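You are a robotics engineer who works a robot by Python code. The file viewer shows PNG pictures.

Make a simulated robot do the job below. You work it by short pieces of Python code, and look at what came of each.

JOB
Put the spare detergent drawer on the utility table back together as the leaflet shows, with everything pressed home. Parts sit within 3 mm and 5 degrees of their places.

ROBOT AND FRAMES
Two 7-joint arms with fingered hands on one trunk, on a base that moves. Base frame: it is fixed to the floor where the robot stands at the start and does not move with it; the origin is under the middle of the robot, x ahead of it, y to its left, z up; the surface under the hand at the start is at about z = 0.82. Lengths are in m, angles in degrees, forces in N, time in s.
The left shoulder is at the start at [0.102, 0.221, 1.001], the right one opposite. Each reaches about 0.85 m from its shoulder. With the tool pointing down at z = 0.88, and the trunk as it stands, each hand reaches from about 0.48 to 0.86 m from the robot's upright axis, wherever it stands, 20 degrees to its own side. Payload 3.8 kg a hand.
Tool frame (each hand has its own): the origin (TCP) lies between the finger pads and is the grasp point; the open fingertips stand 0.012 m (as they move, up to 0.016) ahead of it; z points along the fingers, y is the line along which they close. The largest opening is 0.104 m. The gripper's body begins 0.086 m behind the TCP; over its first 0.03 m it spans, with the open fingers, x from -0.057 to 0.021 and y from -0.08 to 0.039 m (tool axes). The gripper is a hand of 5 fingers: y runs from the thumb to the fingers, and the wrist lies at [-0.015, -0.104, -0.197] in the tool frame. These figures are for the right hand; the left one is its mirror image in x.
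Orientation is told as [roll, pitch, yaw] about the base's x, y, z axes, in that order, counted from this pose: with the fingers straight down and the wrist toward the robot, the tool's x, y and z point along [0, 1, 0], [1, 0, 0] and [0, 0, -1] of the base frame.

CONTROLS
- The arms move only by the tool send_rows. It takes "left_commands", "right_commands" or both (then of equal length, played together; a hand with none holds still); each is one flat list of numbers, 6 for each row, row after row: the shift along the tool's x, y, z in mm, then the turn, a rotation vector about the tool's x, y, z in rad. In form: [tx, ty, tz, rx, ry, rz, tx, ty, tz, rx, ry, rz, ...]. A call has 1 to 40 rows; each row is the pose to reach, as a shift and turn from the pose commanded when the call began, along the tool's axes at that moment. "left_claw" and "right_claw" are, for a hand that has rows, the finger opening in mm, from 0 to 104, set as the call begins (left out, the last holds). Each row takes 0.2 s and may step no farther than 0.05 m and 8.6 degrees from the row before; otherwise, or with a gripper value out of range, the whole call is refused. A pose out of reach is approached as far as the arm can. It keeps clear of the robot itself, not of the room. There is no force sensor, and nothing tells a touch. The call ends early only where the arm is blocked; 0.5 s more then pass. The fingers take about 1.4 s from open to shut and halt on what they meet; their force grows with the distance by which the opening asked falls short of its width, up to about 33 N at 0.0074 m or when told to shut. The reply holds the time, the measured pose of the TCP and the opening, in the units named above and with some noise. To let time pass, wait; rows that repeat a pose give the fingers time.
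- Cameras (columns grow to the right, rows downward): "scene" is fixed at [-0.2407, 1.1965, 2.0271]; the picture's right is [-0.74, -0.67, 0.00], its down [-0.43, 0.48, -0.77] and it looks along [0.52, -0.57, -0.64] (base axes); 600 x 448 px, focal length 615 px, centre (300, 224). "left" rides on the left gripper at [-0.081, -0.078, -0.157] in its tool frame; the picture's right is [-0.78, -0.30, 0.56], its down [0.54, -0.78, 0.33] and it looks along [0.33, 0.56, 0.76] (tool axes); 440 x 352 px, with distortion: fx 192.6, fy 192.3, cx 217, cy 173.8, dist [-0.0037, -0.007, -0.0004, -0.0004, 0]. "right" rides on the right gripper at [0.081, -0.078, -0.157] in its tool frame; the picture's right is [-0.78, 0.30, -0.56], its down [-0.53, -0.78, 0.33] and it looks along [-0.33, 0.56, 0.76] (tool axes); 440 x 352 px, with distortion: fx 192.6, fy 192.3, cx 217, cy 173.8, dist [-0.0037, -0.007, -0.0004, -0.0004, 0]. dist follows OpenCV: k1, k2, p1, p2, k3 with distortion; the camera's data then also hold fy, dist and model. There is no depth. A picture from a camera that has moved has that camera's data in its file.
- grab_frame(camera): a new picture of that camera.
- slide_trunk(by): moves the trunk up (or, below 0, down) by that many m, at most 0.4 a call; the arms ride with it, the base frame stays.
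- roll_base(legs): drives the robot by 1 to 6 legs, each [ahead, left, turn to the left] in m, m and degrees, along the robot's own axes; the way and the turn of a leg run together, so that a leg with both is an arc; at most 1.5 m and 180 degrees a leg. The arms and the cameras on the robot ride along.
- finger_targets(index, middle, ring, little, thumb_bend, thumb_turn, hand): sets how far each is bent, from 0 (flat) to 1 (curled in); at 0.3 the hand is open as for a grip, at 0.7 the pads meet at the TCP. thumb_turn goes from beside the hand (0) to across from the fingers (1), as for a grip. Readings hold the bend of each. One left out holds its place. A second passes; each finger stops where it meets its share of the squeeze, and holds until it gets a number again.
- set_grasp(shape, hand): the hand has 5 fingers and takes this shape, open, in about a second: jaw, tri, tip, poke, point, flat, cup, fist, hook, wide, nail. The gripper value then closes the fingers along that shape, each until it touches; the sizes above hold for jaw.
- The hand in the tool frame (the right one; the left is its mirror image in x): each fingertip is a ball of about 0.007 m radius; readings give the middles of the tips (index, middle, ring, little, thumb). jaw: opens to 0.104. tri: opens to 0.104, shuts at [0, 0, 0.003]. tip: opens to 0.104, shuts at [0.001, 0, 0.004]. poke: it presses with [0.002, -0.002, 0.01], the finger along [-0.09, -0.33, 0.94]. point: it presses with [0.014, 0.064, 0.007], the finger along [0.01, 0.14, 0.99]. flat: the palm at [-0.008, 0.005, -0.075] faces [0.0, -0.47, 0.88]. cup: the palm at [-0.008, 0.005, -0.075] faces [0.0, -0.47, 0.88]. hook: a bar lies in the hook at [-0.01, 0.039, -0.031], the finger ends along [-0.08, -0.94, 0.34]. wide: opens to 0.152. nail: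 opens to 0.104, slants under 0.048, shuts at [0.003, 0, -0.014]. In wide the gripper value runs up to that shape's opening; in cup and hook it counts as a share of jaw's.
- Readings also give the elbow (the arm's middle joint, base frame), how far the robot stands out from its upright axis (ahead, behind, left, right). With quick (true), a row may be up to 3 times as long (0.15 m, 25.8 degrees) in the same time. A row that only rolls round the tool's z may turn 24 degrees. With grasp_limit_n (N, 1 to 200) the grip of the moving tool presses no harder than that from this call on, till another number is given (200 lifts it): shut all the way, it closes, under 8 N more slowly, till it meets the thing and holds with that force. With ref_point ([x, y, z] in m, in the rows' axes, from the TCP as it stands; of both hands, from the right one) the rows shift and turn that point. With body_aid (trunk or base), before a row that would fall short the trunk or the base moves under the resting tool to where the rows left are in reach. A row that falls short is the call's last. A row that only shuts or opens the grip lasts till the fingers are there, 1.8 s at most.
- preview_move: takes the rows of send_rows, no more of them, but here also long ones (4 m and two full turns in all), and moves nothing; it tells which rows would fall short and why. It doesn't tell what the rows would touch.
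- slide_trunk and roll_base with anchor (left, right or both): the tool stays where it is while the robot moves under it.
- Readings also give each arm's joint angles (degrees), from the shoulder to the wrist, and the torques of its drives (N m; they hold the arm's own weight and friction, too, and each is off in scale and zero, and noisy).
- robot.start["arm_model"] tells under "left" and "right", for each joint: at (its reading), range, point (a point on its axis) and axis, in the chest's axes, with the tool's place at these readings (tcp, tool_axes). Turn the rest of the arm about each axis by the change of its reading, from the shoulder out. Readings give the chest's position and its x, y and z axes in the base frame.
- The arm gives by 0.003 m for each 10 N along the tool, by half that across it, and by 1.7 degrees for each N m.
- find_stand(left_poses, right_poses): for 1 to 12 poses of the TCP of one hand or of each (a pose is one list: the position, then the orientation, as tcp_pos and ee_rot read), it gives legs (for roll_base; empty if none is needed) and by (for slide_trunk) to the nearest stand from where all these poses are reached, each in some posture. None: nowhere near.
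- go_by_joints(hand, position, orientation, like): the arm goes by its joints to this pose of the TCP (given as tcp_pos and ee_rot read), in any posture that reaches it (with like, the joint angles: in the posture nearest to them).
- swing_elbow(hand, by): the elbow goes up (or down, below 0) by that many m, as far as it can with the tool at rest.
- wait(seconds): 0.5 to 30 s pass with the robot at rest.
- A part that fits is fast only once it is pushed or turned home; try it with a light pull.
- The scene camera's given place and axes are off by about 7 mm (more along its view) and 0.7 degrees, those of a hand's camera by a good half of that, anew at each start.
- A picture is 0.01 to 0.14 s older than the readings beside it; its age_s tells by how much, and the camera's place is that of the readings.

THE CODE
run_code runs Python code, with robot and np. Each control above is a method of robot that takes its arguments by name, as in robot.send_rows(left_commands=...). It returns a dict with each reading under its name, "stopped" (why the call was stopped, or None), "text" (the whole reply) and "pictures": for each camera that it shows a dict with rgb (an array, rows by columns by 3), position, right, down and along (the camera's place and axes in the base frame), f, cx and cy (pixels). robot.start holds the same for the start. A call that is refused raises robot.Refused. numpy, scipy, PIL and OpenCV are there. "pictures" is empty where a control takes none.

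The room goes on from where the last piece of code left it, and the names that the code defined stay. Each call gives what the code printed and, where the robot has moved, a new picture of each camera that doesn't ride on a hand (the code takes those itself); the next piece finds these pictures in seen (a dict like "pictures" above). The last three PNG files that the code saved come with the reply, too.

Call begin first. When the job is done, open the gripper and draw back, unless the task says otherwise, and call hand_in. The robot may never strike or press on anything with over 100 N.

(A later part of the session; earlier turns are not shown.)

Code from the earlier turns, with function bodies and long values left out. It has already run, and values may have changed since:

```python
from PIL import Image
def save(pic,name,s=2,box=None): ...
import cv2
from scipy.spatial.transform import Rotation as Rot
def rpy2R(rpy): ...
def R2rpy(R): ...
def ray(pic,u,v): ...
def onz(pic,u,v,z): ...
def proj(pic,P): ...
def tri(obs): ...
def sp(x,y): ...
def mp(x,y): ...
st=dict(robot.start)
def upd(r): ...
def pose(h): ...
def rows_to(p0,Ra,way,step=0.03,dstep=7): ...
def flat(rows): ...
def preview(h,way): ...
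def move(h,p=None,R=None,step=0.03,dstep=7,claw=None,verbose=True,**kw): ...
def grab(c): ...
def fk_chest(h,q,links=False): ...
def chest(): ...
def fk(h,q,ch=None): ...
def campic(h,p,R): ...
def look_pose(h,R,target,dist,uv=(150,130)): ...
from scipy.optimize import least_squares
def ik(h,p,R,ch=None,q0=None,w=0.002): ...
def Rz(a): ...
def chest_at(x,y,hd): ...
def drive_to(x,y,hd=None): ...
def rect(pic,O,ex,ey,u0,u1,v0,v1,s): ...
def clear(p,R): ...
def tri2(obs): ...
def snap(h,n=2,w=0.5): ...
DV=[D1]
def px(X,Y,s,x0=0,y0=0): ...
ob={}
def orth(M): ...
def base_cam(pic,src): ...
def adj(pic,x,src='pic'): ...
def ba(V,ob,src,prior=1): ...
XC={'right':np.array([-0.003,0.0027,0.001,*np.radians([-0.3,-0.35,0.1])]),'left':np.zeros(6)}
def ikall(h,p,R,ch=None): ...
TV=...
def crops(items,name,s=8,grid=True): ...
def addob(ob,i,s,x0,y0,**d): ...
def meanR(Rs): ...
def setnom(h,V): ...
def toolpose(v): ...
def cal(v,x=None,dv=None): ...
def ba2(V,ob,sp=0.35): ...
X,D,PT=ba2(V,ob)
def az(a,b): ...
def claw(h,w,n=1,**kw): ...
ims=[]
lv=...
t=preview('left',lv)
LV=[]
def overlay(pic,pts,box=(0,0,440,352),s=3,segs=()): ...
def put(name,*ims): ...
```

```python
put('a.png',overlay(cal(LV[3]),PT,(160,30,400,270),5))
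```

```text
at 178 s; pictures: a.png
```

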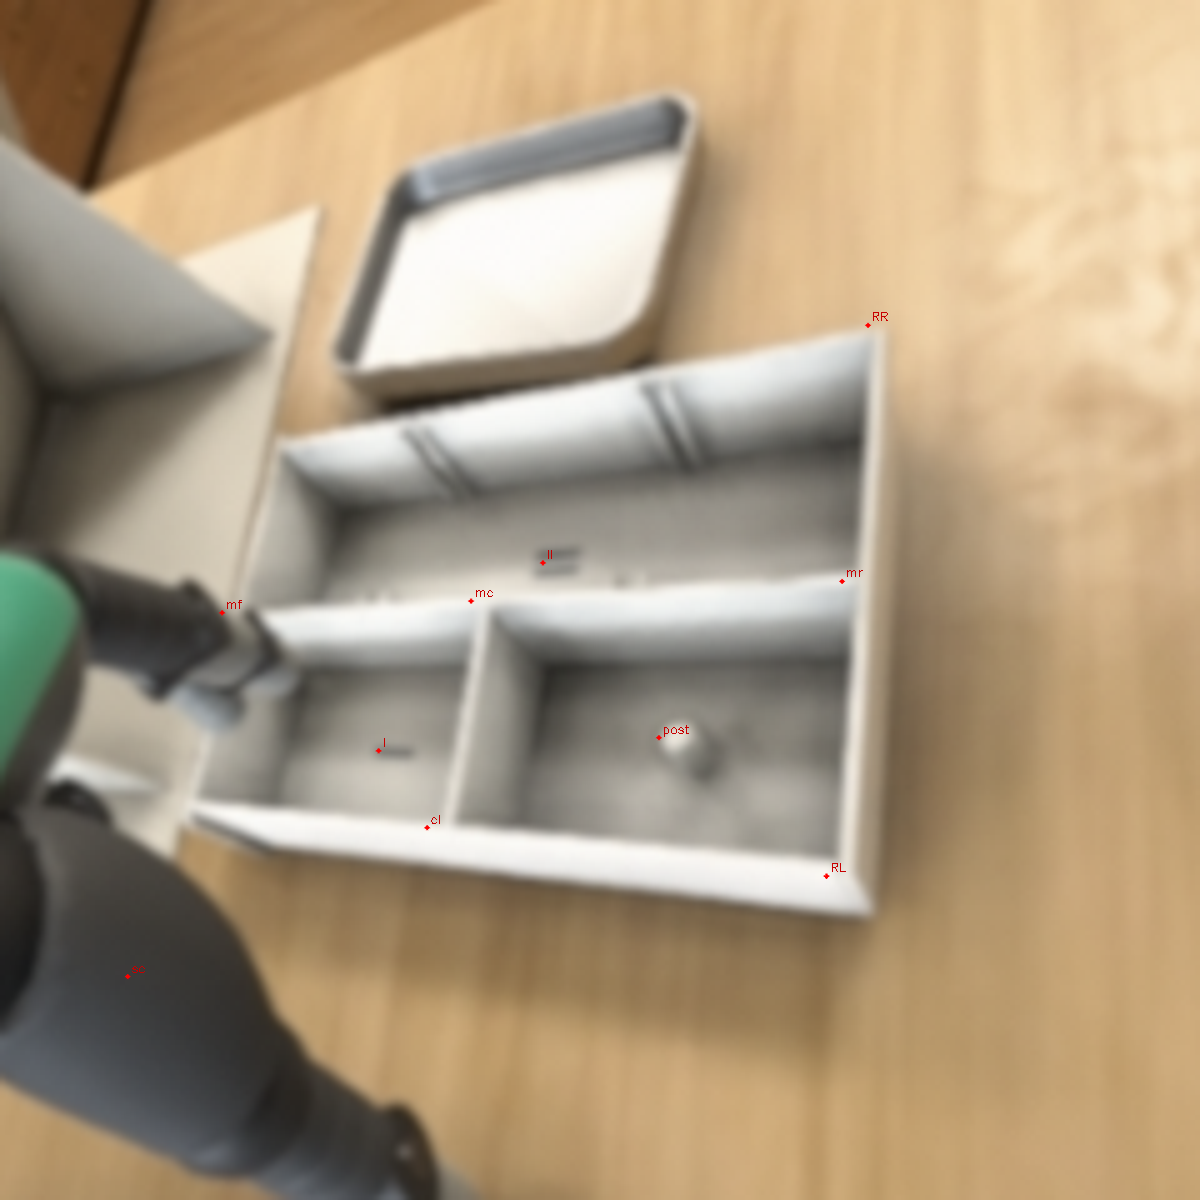

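```python
setnom('left',LV)
V=DV+TV+LV
addob(ob,8,5,180,20,g4=(385,373),g1=(486,527),g2=(326,633),g3=(246,474),dA=(583,703),dB=(371,822),tA=(495,723),tB=(416,766),sc=(121,368),h2=(321,447),h1=(364,522))
addob(ob,9,5,180,80,g3=(578,256),g4=(848,268),g1=(787,620),g2=(514,566),h2=(685,335),h1=(652,496),dB=(396,917),dA=(679,1043),tB=(460,972),tA=(566,1021),pA=(300,690),pAb=(316,645))
addob(ob,10,5,190,60,mf=(404,202),I=(438,451),II=(763,418),mc=(634,451),cl=(394,620),post=(660,725),mr=(959,804),RL=(643,987),sc=(92,437))
addob(ob,11,5,160,30,RR=(885,325),II=(556,562),mc=(486,601),mr=(861,578),post=(678,738),I=(394,751),cl=(446,825),RL=(850,873))
X,D,PT=ba2(V,ob); XC.update(X)
for k in PT: print(k,PT[k])
for a,b in[('dA','dB'),('tA','tB'),('g1','g2'),('g4','g3'),('g4','g1'),('g3','g2'),('h2','h1'),('pAb','pBb'),('pA','pAb'),('mr','mf'),('RR','RL'),('mc','cl')]: print(a,b,az(a,b))
VC=[cal(v,None,D[i]) for i,v in enumerate(V)]
```

```text
rms 0.2999861526272954
right [-2.3803  4.3866 -1.3253] [-0.0858 -0.276  -0.0061] sd [0.8262 0.5772 0.842 ] [0.0936 0.1119 0.0786]
left [-3.1177  1.1476 -0.6365] [ 0.2037 -0.2705  0.4156] sd [0.9748 1.0077 0.9956] [0.1504 0.152  0.1349]
view corr mm [[-0.4, -0.2, -0.1], [0.2, 0.1, -0.2], [0.1, 0.2, -0.1], [-0.1, -0.1, 0.1], [-0.5, 0.1, 0.2], [0.8, 0.0, -0.2], [0.1, -0.5, -0.1], [-0.5, 0.1, 0.3], [-0.2, 0.5, -0.2], [-0.2, -0.1, -0.1], [0.3, -0.1, 0.1], [0.4, -0.1, 0.2]]
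RL [0.521  0.1586 0.8756]
RR [ 0.5323 -0.0006  0.8759]
I [0.6872 0.1294 0.8267]
II [0.6385 0.0475 0.8256]
post [0.5732 0.1217 0.8554]
mc [0.6356 0.0872 0.8759]
mr [0.5288 0.079  0.8738]
cl [0.6304 0.1643 0.8762]
mf [0.7434 0.0942 0.8764]
sc [0.7832 0.2424 0.8236]
dA [0.5081 0.5222 0.876 ]
dB [0.5749 0.5556 0.8763]
tA [0.5293 0.5333 0.8939]
tB [0.5532 0.5447 0.8944]
g1 [0.554  0.4218 0.8355]
g2 [0.6218 0.4574 0.8365]
g3 [0.6717 0.3621 0.8365]
g4 [0.6039 0.3264 0.8338]
cap [0.7492 0.4869 0.8641]
pA [0.6323 0.5212 0.8982]
pAb [0.6365 0.5075 0.8998]
h1 [0.6015 0.4153 0.8485]
h2 [0.624  0.3706 0.85  ]
pBb [0.801  0.5935 0.9015]
dA dB (np.float64(26.59), np.float64(0.0747))
tA tB (np.float64(25.48), np.float64(0.0265))
g1 g2 (np.float64(27.72), np.float64(0.0766))
g4 g3 (np.float64(27.79), np.float64(0.0767))
g4 g1 (np.float64(117.61), np.float64(0.1077))
g3 g2 (np.float64(117.66), np.float64(0.1076))
h2 h1 (np.float64(116.65), np.float64(0.05))
pAb pBb (np.float64(27.59), np.float64(0.1856))
pA pAb (np.float64(-72.83), np.float64(0.0144))
mr mf (np.float64(4.07), np.float64(0.2151))
RR RL (np.float64(94.06), np.float64(0.1596))
mc cl (np.float64(93.87), np.float64(0.0773))
at 178 s; pictures: none, as the robot has not moved
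```

```python
DYAW=4.06; DO=np.array([0.5323,-0.0006,0.0]); DRm=Rz(DYAW)
def dw(u,v,z): return DO+DRm@np.array([u,v,z])
def wd(P): return DRm.T@(np.array(P)-DO)
for k in('RL','RR','post','mc','mr','cl','mf','I','II'): print(k,wd(PT[k]))
def plan_view(pic,z,u0,u1,v0,v1,s=0.0002,O=None,Rm=None,tick=0.01):
    O=DO if O is None else O; Rm=DRm if Rm is None else Rm
    im=rect(pic,np.array([O[0],O[1],z]),Rm[:,0],Rm[:,1],u0,u1,v0,v1,s).copy()
    for u in np.arange(np.ceil(u0/tick)*tick,u1,tick):
        X=int(round((u-u0)/s)); cv2.line(im,(X,0),(X,8),(255,0,0),1); cv2.putText(im,'%d'%round(u*1000),(X+2,18),0,0.35,(255,0,0))
    for v in np.arange(np.ceil(v0/tick)*tick,v1,tick):
        Y=int(round((v1-v)/s)); cv2.line(im,(0,Y),(8,Y),(255,0,0),1); cv2.putText(im,'%d'%round(v*1000),(10,Y+4),0,0.35,(255,0,0))
    return im
put('a.png',plan_view(VC[1],0.876,-0.01,0.23,-0.015,0.175))
put('b.png',*[plan_view(VC[i],0.876,0.04,0.09,-0.01,0.09,0.00015) for i in(2,3,4,10)])
```

```text
RL [0.     0.1596 0.8756]
RR [0.     0.     0.8759]
post [0.0495 0.1191 0.8554]
mc [0.1092 0.0803 0.8759]
mr [0.0022 0.0796 0.8738]
cl [0.1095 0.1576 0.8762]
mf [0.2172 0.0797 0.8764]
I [0.1638 0.1187 0.8267]
II [0.1093 0.0404 0.8256]
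at 178 s; pictures: a.png, b.png
```

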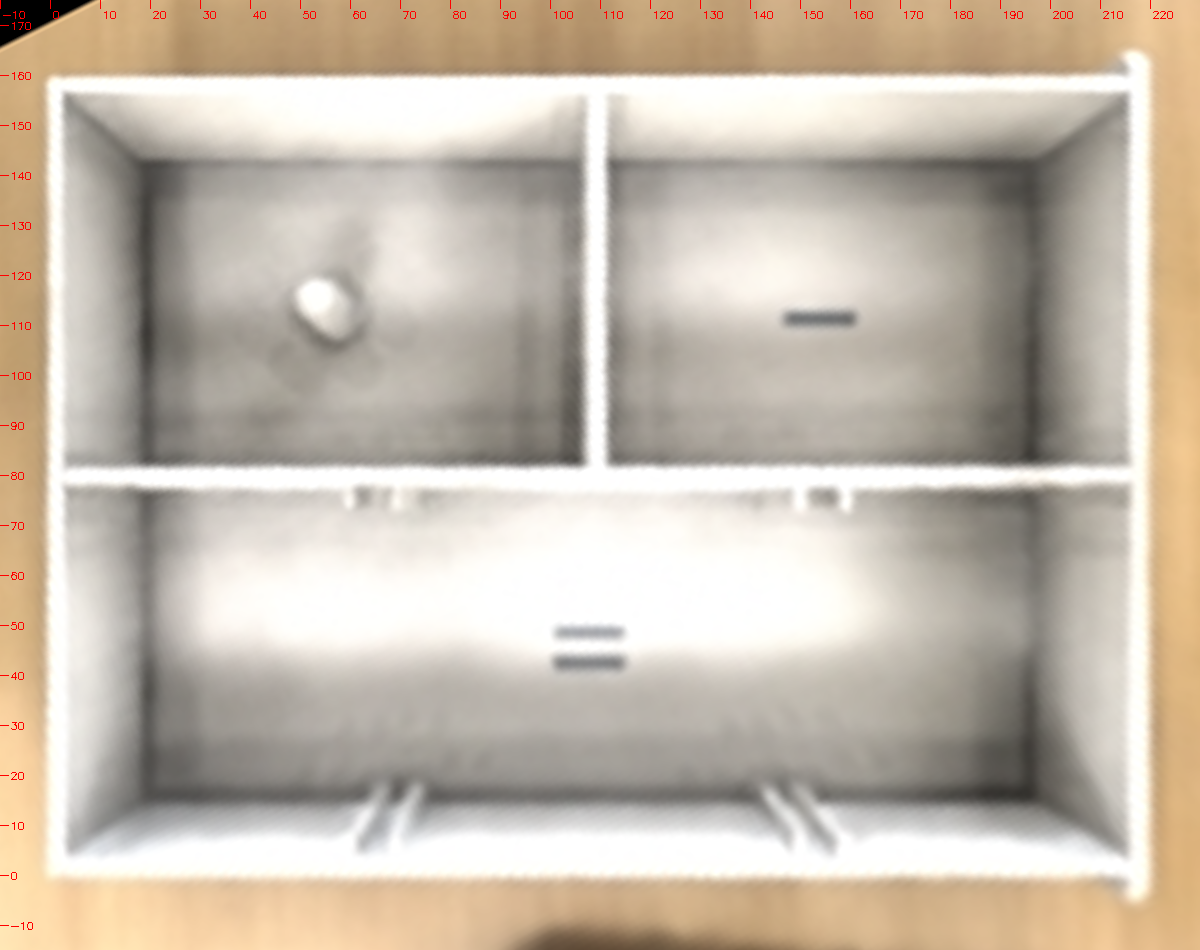

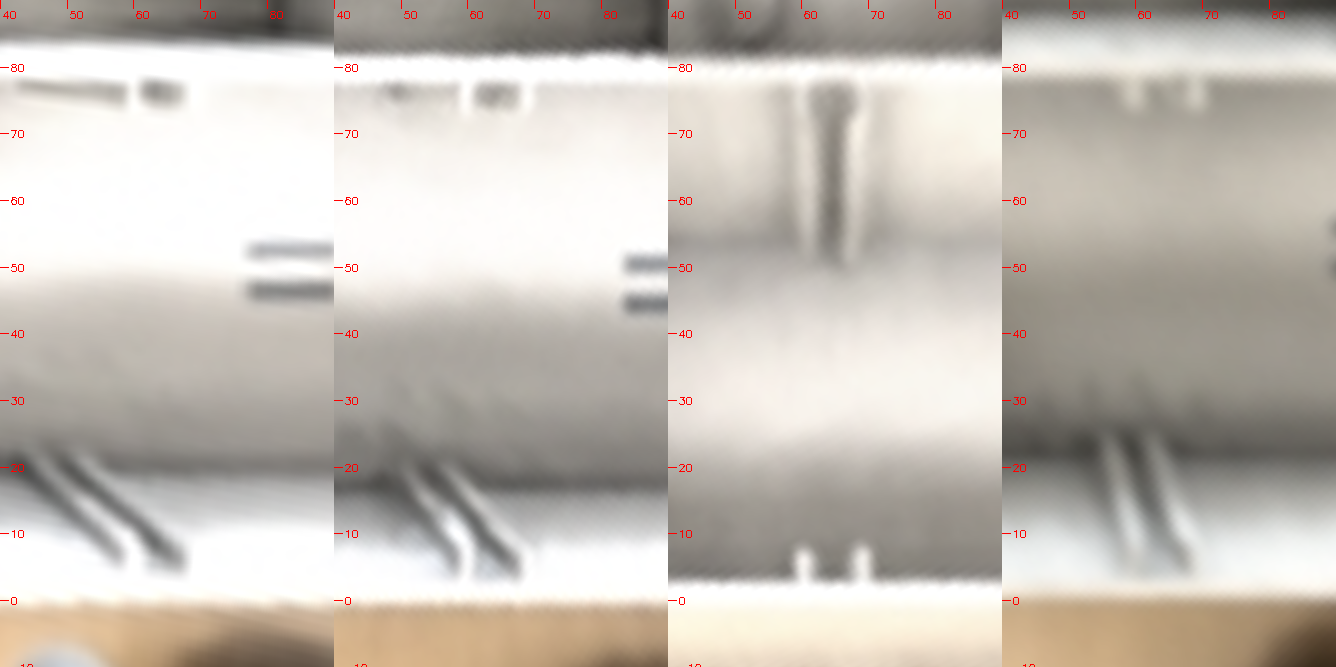

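```python
TY=27.65; TR=Rz(TY)
dC=(PT['dA']+PT['dB'])/2; print(dC,(PT['tA']+PT['tB'])/2)
def face_view(pic,O,ex_,ey_,u0,u1,v0,v1,s=0.00015,tick=0.01):
    im=rect(pic,np.array(O),np.array(ex_),np.array(ey_),u0,u1,v0,v1,s).copy()
    for u in np.arange(np.ceil(u0/tick)*tick,u1,tick):
        X=int(round((u-u0)/s)); cv2.line(im,(X,0),(X,8),(255,0,0),1); cv2.putText(im,'%d'%round(u*1000),(X+2,18),0,0.35,(255,0,0))
    for v in np.arange(np.ceil(v0/tick)*tick,v1,tick):
        Y=int(round((v1-v)/s)); cv2.line(im,(0,Y),(8,Y),(255,0,0),1); cv2.putText(im,'%d'%round(v*1000),(10,Y+4),0,0.35,(255,0,0))
    return im
ez=np.array([0,0,1.])
O=np.array([dC[0],dC[1],0.82])
put('a.png',face_view(VC[7],O-TR[:,1]*0.0015,TR[:,0],ez,-0.05,0.05,-0.005,0.085),face_view(VC[4],O-TR[:,1]*0.0015,TR[:,0],ez,-0.05,0.05,-0.005,0.085))
put('b.png',face_view(VC[5],O-TR[:,1]*0.0015,TR[:,0],ez,-0.05,0.05,-0.005,0.085),face_view(VC[8],O+TR[:,1]*0.0015,TR[:,0],ez,-0.05,0.05,-0.005,0.085))
```

```text
[0.5415 0.5389 0.8762] [0.5412 0.539  0.8942]
at 178 s; pictures: a.png, b.png
```

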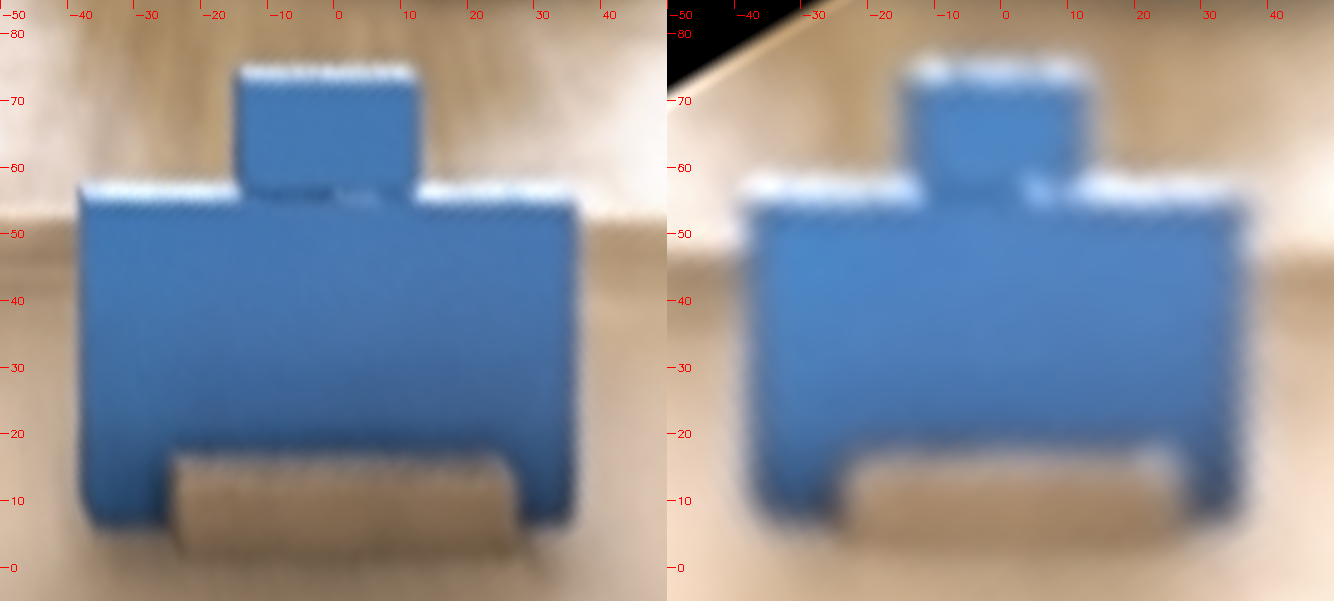

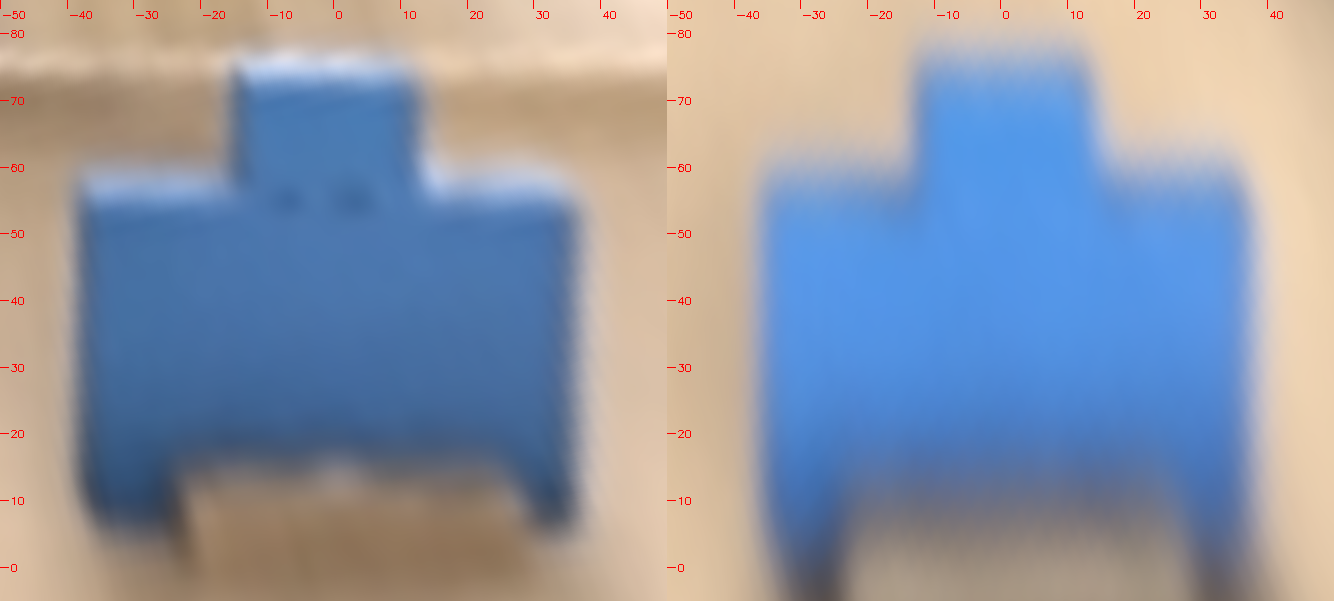

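```python
def est(h):
    v=dict(grab(h)); v['hand']=h; v['tcp']=pose(h); v['fk']=fk(h,st[h+'_joint angles']); return toolpose(v)
def rel(h,dp=(0,0,0),drv=(0,0,0),step=0.01,dstep=4,n=None,Rcur=None,claw=None,hold=0,**kw):
    """shift/turn (world axes) from the commanded pose"""
    Ra=pose(h)[1] if Rcur is None else Rcur
    dp=np.array(dp,float);drv=np.array(drv,float)
    n=n or max(1,int(np.ceil(max(np.linalg.norm(dp)/step,np.degrees(np.linalg.norm(drv))/dstep))))
    rows=[list(Ra.T@dp*1000*i/n)+list(Ra.T@drv*i/n) for i in range(1,n+1)]
    rows+= [rows[-1]]*hold
    a={h+'_commands':flat(rows)}
    if claw is not None: a[h+'_claw']=claw
    return upd(robot.send_rows(**a,**kw))
def perr(h,p,R):
    pe,Re_=est(h); return np.array(p)-pe,Rot.from_matrix(R@Re_.T).as_rotvec(),Re_
def fine(h,p,R,it=3,tol=0.0005,rtol=0.25,step=0.015,verbose=True):
    for i in range(it):
        dp,dr,Rc_=perr(h,p,R)
        if np.linalg.norm(dp)<tol and np.degrees(np.linalg.norm(dr))<rtol: break
        rel(h,dp,dr,step=step,Rcur=Rc_,hold=1)
    dp,dr,_=perr(h,p,R)
    if verbose: print(h,'fine: target',np.array(p),'left mm',dp*1000,'deg',np.degrees(dr),'open',st[h+'_opening'])
def tips(v_or_h):
    h=v_or_h; p,R=est(h); return {k:p+R@np.array(t) for k,t in zip(['i','m','r','l','th'],st[h+'_fingertips'])}
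dG=dC-TR[:,0]*0.0004; Rg=rpy2R([0,0,TY-90])
move('left',[dG[0],dG[1],0.98],Rg,claw=30)
fine('left',[dG[0],dG[1],0.915],Rg)
def divsegs(c,Rm):
    # c: centre of the bottom edge; Rm columns: width, thickness, up
    o=[(-.035,0),(.035,0),(.037,.004),(.037,.05),(.0135,.05),(.0135,.068),(-.0135,.068),(-.0135,.05),(-.037,.05),(-.037,.004)]
    P=[c+Rm@np.array([a,0,b]) for a,b in o]; return [(P[i],P[(i+1)%len(P)]) for i in range(len(P))]
v=cal(snap('left'));put('a.png',overlay(v,tips('left'),(150,140,320,300),6,divsegs(np.array([dG[0],dG[1],0.826]),TR)))
print(st['left_elbow'],st['left_fingertips'])
```

```text
left at [0.5443 0.5382 0.9796] [  0.   -0.2 -63. ] err mm [ 3.1776 -0.5192 -0.4   ] deg 0.68 open 0.0301
left fine: target [0.5411 0.5387 0.915 ] left mm [ 0.7419  0.053  -0.3095] deg [ 0.4538  0.1009 -0.008 ] open 0.0301
[0.1762, 0.6488, 1.1356] [[-0.0097, 0.0222, 0.0044], [0.0083, 0.0217, 0.004], [0.0251, -0.0061, -0.0543], [0.0352, -0.0074, -0.0618], [-0.0011, -0.0228, 0.0032]]
at 184 s; pictures: scene, a.png
```

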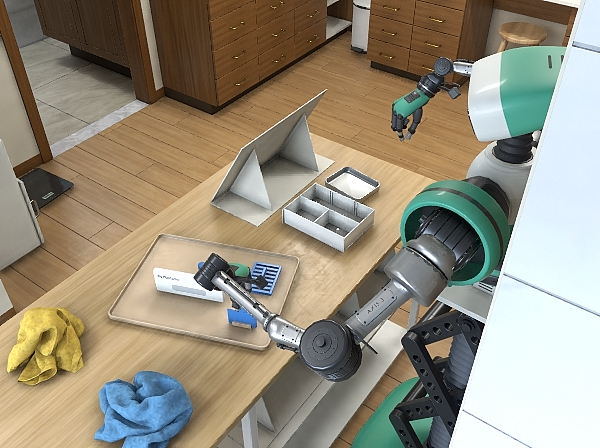

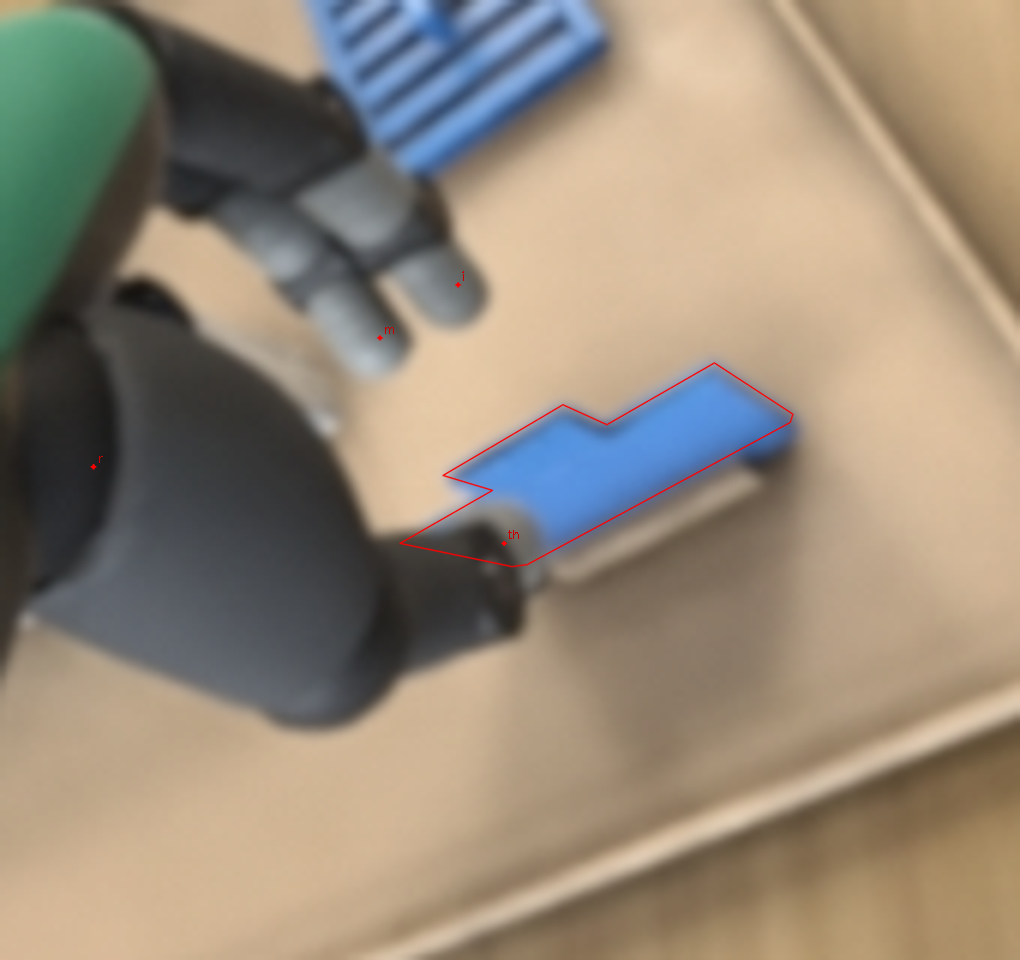

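```python
fine('left',[dG[0],dG[1],0.886],Rg,step=0.008)
claw('left',14); 
v=cal(snap('left'));i1=overlay(v,tips('left'),(170,150,300,280),5,divsegs(np.array([dG[0],dG[1],0.826]),TR))
claw('left',0,grasp_limit_n=20); upd(robot.wait(seconds=0.5))
print(st['left_opening'],st['left_fingertips'],st['left_bend'])
v=cal(snap('left'));put('a.png',i1,overlay(v,tips('left'),(170,150,300,280),5,divsegs(np.array([dG[0],dG[1],0.826]),TR)))
```

```text
left fine: target [0.5411 0.5387 0.886 ] left mm [ 0.3789  0.4979 -0.0209] deg [-0.2118  0.1808 -0.0719] open 0.0301
0.0001 [[-0.0085, 0.0069, 0.0049], [0.01, 0.0071, 0.0031], [0.0252, -0.0089, -0.0615], [0.0356, -0.007, -0.0682], [0.0014, -0.0066, 0.0027]] [0.7, 0.7, 0.99, 1.0, 0.7, 1.0]
at 191 s; pictures: scene, a.png
```

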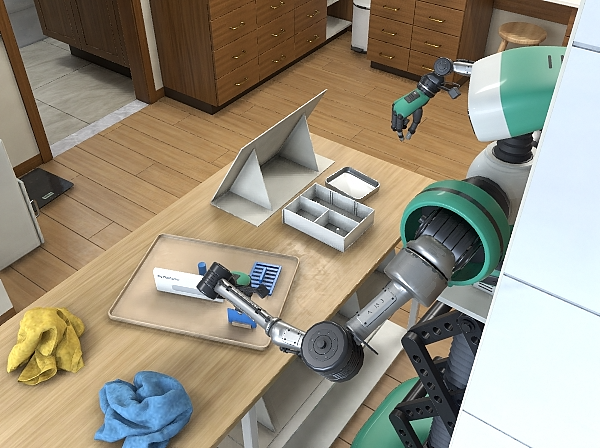

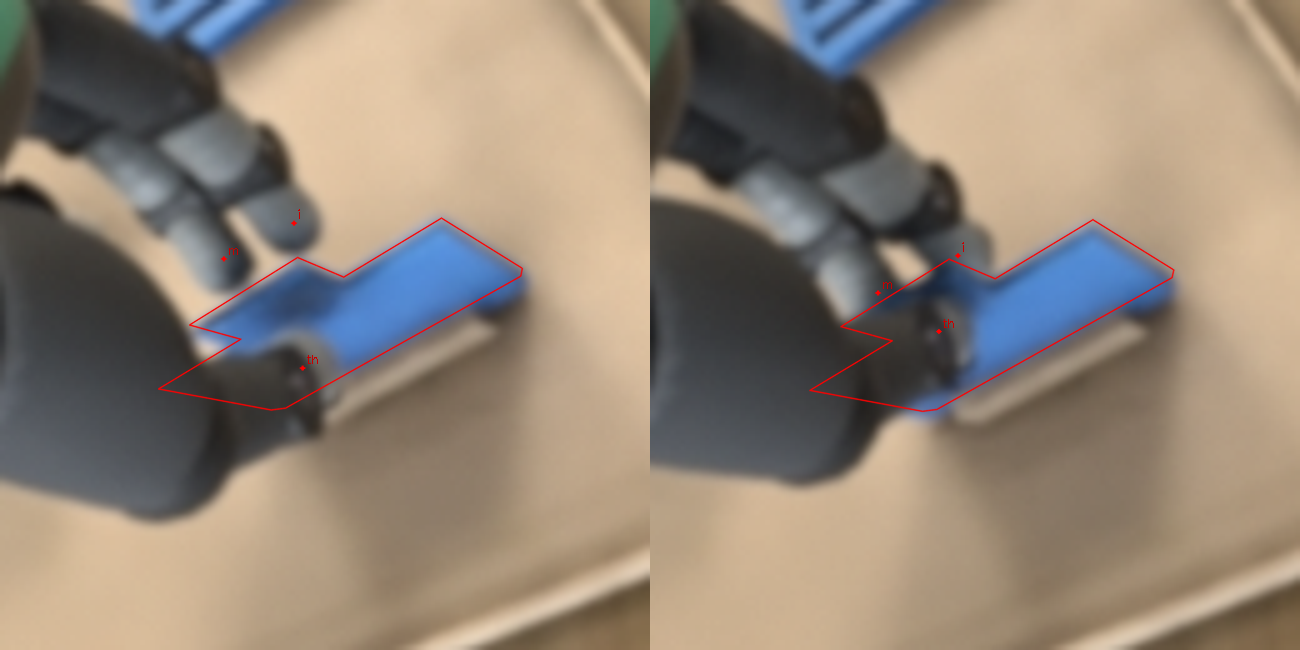

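```python
pG,RG=est('left'); 
divT=(RG.T@(np.array([dG[0],dG[1],0.826])-pG),RG.T@TR); print(divT)
rel('left',[0,0,0.03],step=0.005)
def held(h,T,v=None):
    p,R=v['tp'] if v else est(h); return p+R@T[0],R@T[1]
v=cal(snap('left'));put('a.png',overlay(v,tips('left'),(150,130,320,300),6,divsegs(*held('left',divT,v))))
print(st['left_opening'],st['left_fingertips'])
```

```text
(array([ 0.0004, -0.0007,  0.0598]), array([[ 1.    ,  0.0013,  0.0044],
       [ 0.0013, -1.    , -0.001 ],
       [ 0.0044,  0.001 , -1.    ]]))
0.0001 [[-0.0123, 0.0032, 0.0049], [0.0095, 0.0076, 0.0041], [0.0249, -0.0041, -0.0662], [0.0371, -0.005, -0.0715], [0.001, -0.008, 0.0028]]
at 193 s; pictures: scene, a.png
```

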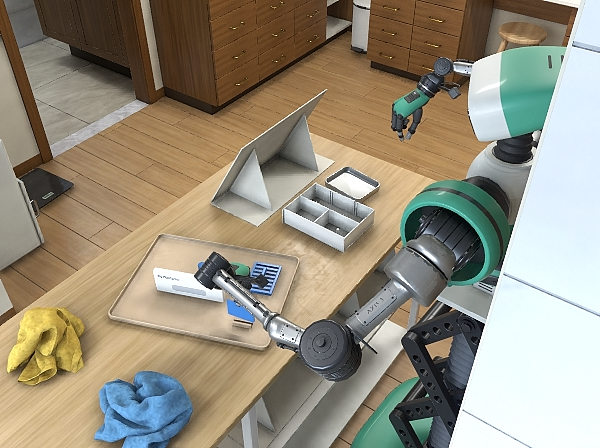

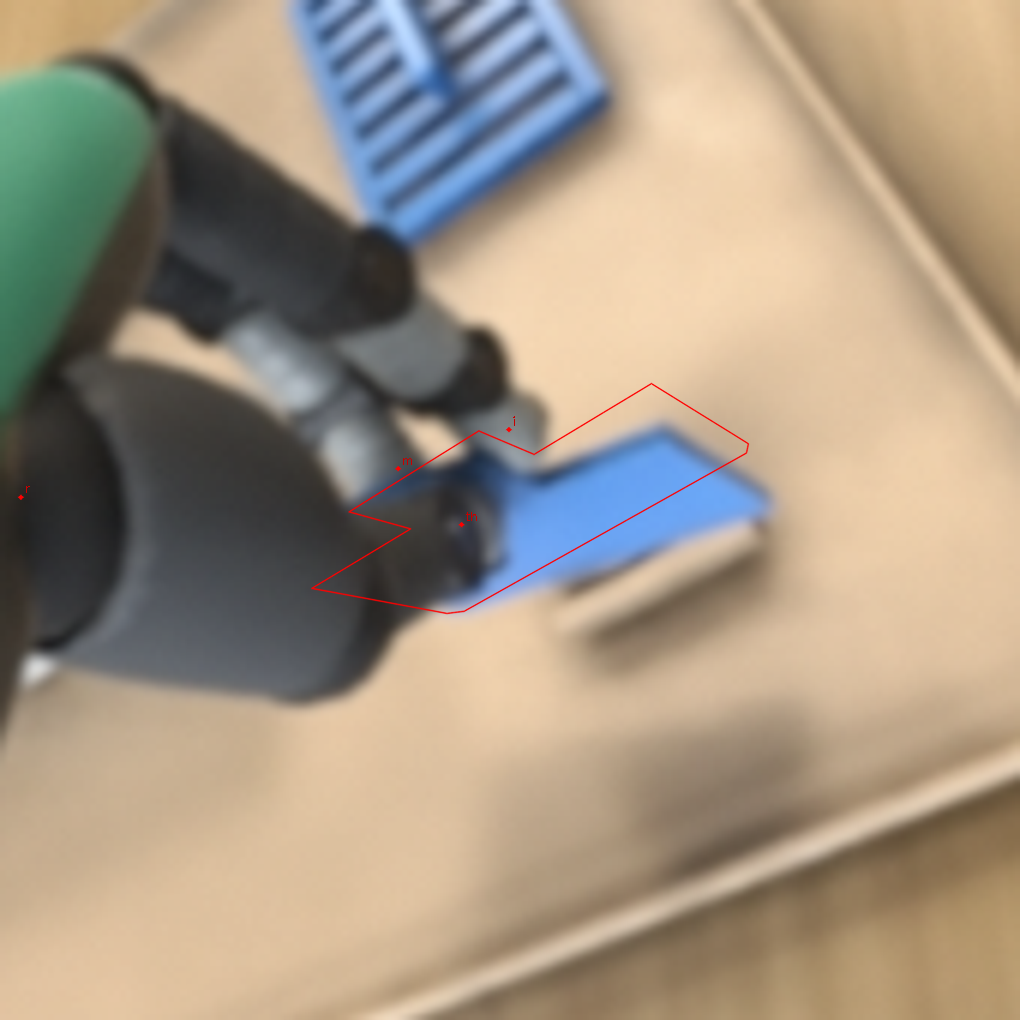

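```python
ims=[]
for i in range(3):
    upd(robot.wait(seconds=0.7)); print(st['left_fingertips'][:2],st['left_fingertips'][4],st['left_bend'])
    v=cal(snap('left',1,0)); ims.append(overlay(v,{},(190,170,290,250),4,divsegs(*held('left',divT,v))))
put('a.png',*ims)
```

```text
[[-0.0132, 0.0036, 0.0036], [0.0124, 0.0053, 0.0031]] [-0.0006, -0.0093, 0.0033] [0.7, 0.7, 1.0, 1.0, 0.7, 1.0]
[[-0.0074, 0.005, 0.0039], [0.0123, 0.0053, 0.003]] [0.0002, -0.0082, 0.003] [0.7, 0.71, 1.0, 1.0, 0.7, 1.0]
[[-0.0074, 0.005, 0.0039], [0.0077, 0.0057, 0.003]] [0.0005, -0.0086, 0.0035] [0.7, 0.7, 1.0, 1.0, 0.7, 1.0]
at 195 s; pictures: scene, a.png
```

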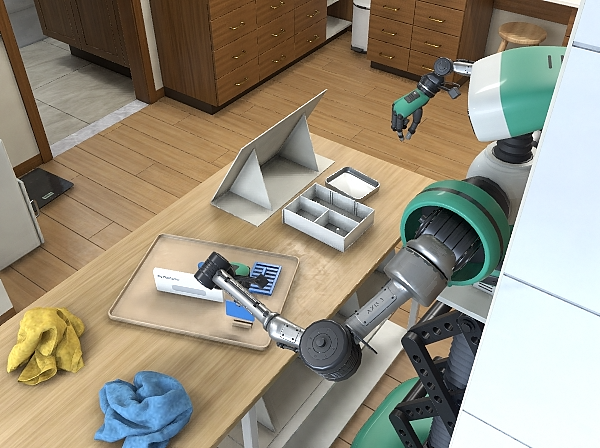

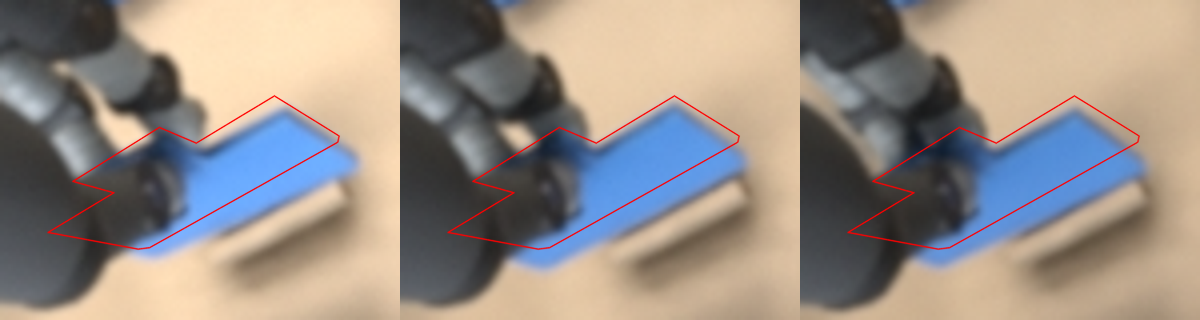

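```python
ims=[]
for i in range(6):
    upd(robot.wait(seconds=1.0)); print(st['left_fingertips'][:2],st['left_fingertips'][4],st['left_bend'])
    v=cal(snap('left',1,0)); ims.append(overlay(v,{},(190,170,290,250),4,divsegs(*held('left',divT,v))))
put('a.png',np.vstack([np.hstack(ims[:3]),np.hstack(ims[3:])]))
```

```text
[[-0.0086, -0.003, 0.0018], [0.0081, 0.0098, 0.0048]] [0.0004, -0.0013, 0.0011] [0.73, 0.68, 1.0, 1.0, 0.72, 1.0]
[[-0.0083, -0.0024, 0.0014], [0.0071, 0.0097, 0.005]] [0.0008, -0.0004, 0.0005] [0.72, 0.67, 1.0, 1.0, 0.73, 1.0]
[[-0.0086, -0.0022, 0.0023], [0.0083, 0.0089, 0.0043]] [0.0008, -0.0004, 0.0005] [0.72, 0.68, 1.0, 1.0, 0.74, 1.0]
[[-0.0086, -0.0022, 0.0023], [0.0083, 0.0089, 0.0043]] [0.0008, -0.0004, 0.0005] [0.72, 0.68, 1.0, 1.0, 0.73, 1.0]
[[-0.0086, -0.0022, 0.0023], [0.0083, 0.0089, 0.0043]] [0.0008, -0.0004, 0.0005] [0.72, 0.68, 1.0, 1.0, 0.73, 1.0]
[[-0.0086, -0.0022, 0.0023], [0.0083, 0.0089, 0.0043]] [0.0008, -0.0004, 0.0005] [0.72, 0.68, 1.0, 1.0, 0.73, 1.0]
at 201 s; pictures: scene, a.png
```

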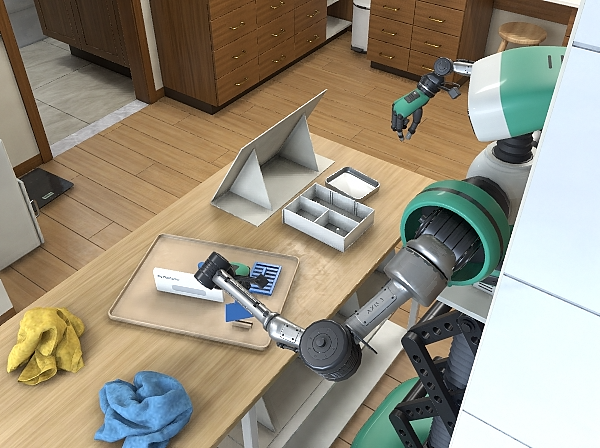

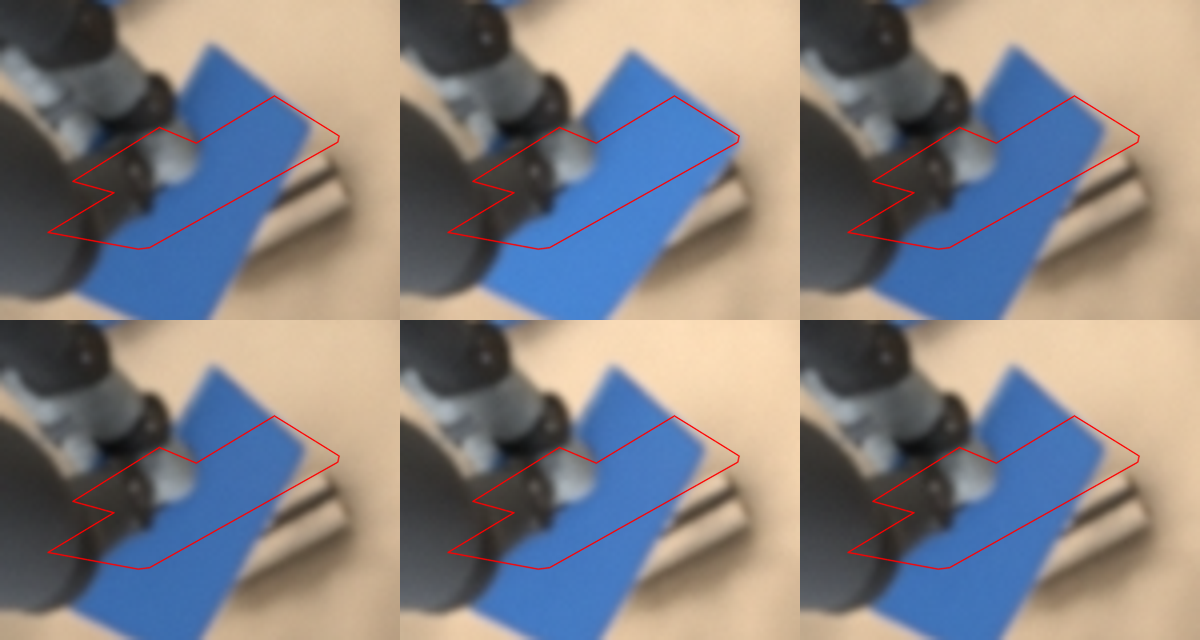

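```python
move('right',[0.62,0.2,1.0],rpy2R([0,-10,70]))
move('right',[0.66,0.40,0.95],rpy2R([-10,-25,80]))
H1=cal(snap('right',3)); H2=cal(snap('left',3,0))
print(st['left_fingertips'][:2],st['left_fingertips'][4],st['left_bend'])
print(proj(H1,[0.54,0.54,0.89]))
put('a.png',overlay(H1,tips('left'),(20,0,200,160),7))
put('b.png',overlay(H2,tips('left'),(180,165,300,285),8))
```

```text
right at [0.6187 0.2006 1.0011] [ 0.1 -9.6 70. ] err mm [-1.3  0.6  1.1] deg 0.41 open 0.0035
right at [0.6638 0.3991 0.9536] [ -9.6 -25.7  79.6] err mm [ 3.8 -0.9  3.6] deg 0.82 open 0.0035
[[-0.0086, -0.0022, 0.0023], [0.0122, 0.0088, 0.0039]] [0.0014, 0.0001, 0.0004] [0.72, 0.69, 1.0, 1.0, 0.74, 1.0]
[[ 99.3762 103.6523]]
at 206 s; pictures: scene, a.png, b.png
```

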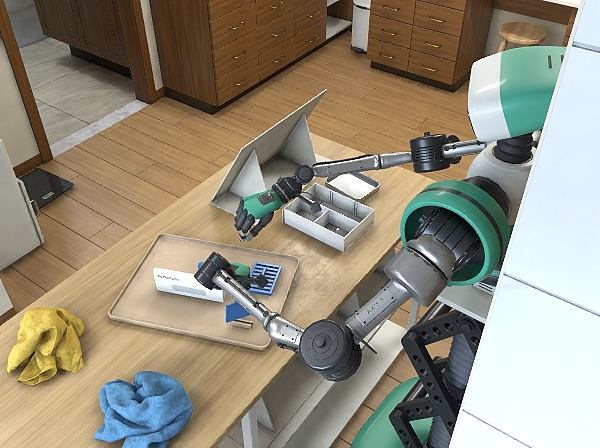

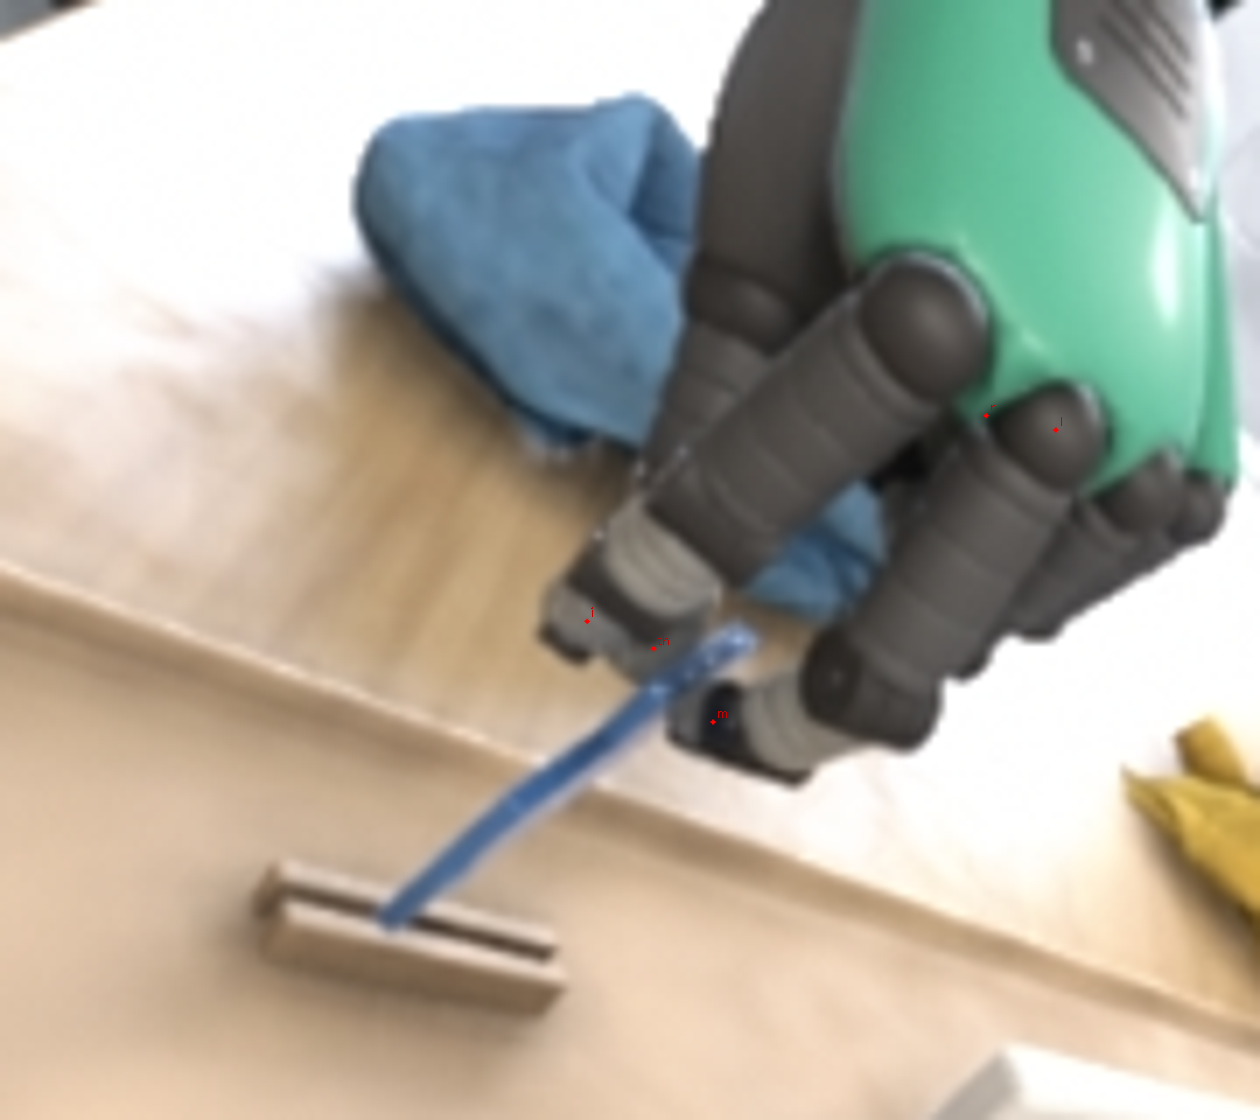

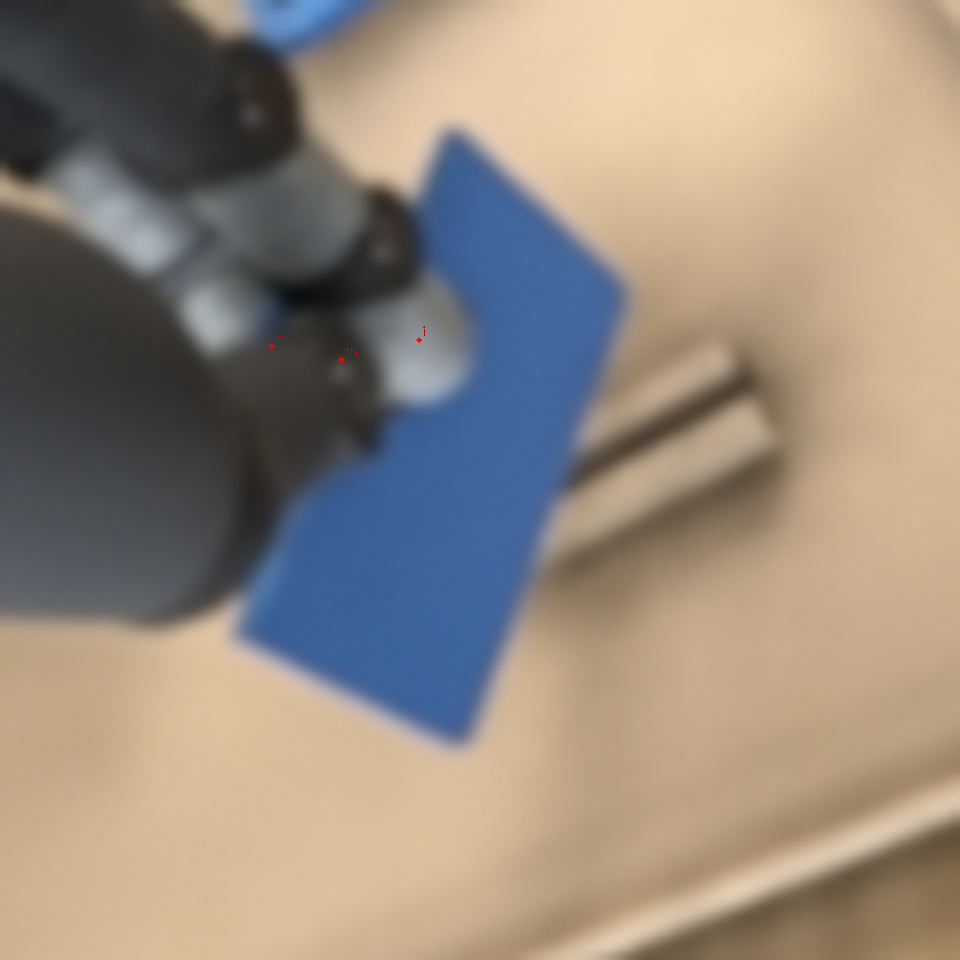

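```python
def blue(pic):
    a=pic['rgb'].astype(np.float32); return (a[...,2]-a[...,0])/(a.sum(2)/3+20)
def both():
    return cal(snap('left',1,0)),cal(snap('right',1,0))
seq=[]
for i in range(4):
    upd(robot.wait(seconds=0.5)); print(st['t'],st['left_fingertips'][:2],st['left_fingertips'][4]); seq.append(both())
put('a.png',np.vstack([np.hstack([overlay(a,{},(195,170,275,270),4) for a,b in seq]),np.hstack([overlay(b,{},(60,70,140,150),4) for a,b in seq])]))
DIVO=np.array([(-.035,0),(.035,0),(.037,.004),(.037,.05),(.0135,.05),(.0135,.068),(-.0135,.068),(-.0135,.05),(-.037,.05),(-.037,.004)])
def fit_pts(obs,c0,R0_,lines=()):
    def f(z):
        R=R0_@Rot.from_rotvec(z[3:]).as_matrix(); e=[]
        for pic,m,uv in obs: e+=list(proj(pic,z[:3]+R@np.array(m))[0]-uv)
        return e
    s=least_squares(f,np.r_[c0,0,0,0],x_scale=[.001]*3+[.02]*3); print('res',s.fun.round(1)); return s.x[:3],R0_@Rot.from_rotvec(s.x[3:]).as_matrix()
q=lambda X,Y:np.array(px(X,Y,8,180,165))
c0,R0_=held('left',divT,H2)
c,Rm=fit_pts([(H2,(-.037,0,.05),q(450,120)),(H2,(-.0365,0,.001),q(632,292)),(H2,(.0365,0,.001),q(465,755)),(H2,(.037,0,.05),q(228,635)),
  (H1,(-.036,0,0.0),np.array(px(385,925,7,20,0)))],c0,Rz(30)@R0_)
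print(c,Rm,Rot.from_matrix(Rm).as_euler('xyz',degrees=True))
put('b.png',overlay(H2,{},(180,165,300,285),5,divsegs(c,Rm)),overlay(H1,{},(50,50,170,170),5,divsegs(c,Rm)))
```

```text
206.9 [[-0.0086, -0.0022, 0.0023], [0.0078, 0.0089, 0.0049]] [-0.0006, 0.0, 0.0006]
207.4 [[-0.0086, -0.0022, 0.0023], [0.0078, 0.0089, 0.0049]] [-0.0006, 0.0, 0.0006]
207.9 [[-0.0086, -0.0022, 0.0023], [0.0078, 0.0089, 0.0049]] [-0.0006, 0.0, 0.0006]
208.5 [[-0.0086, -0.0022, 0.0023], [0.0078, 0.0089, 0.0049]] [-0.0006, 0.0, 0.0006]
res [-0.3  0.5 -0.9  0.1 -0.3 -0.1  0.5 -0.3 -0.9 -0.3]
[0.5421 0.5519 0.8579] [[ 0.2037 -0.9681  0.1461]
 [ 0.9468  0.1569 -0.2809]
 [ 0.249   0.1955  0.9486]] [ 11.6485 -14.4193  77.8563]
at 208 s; pictures: scene, a.png, b.png
```

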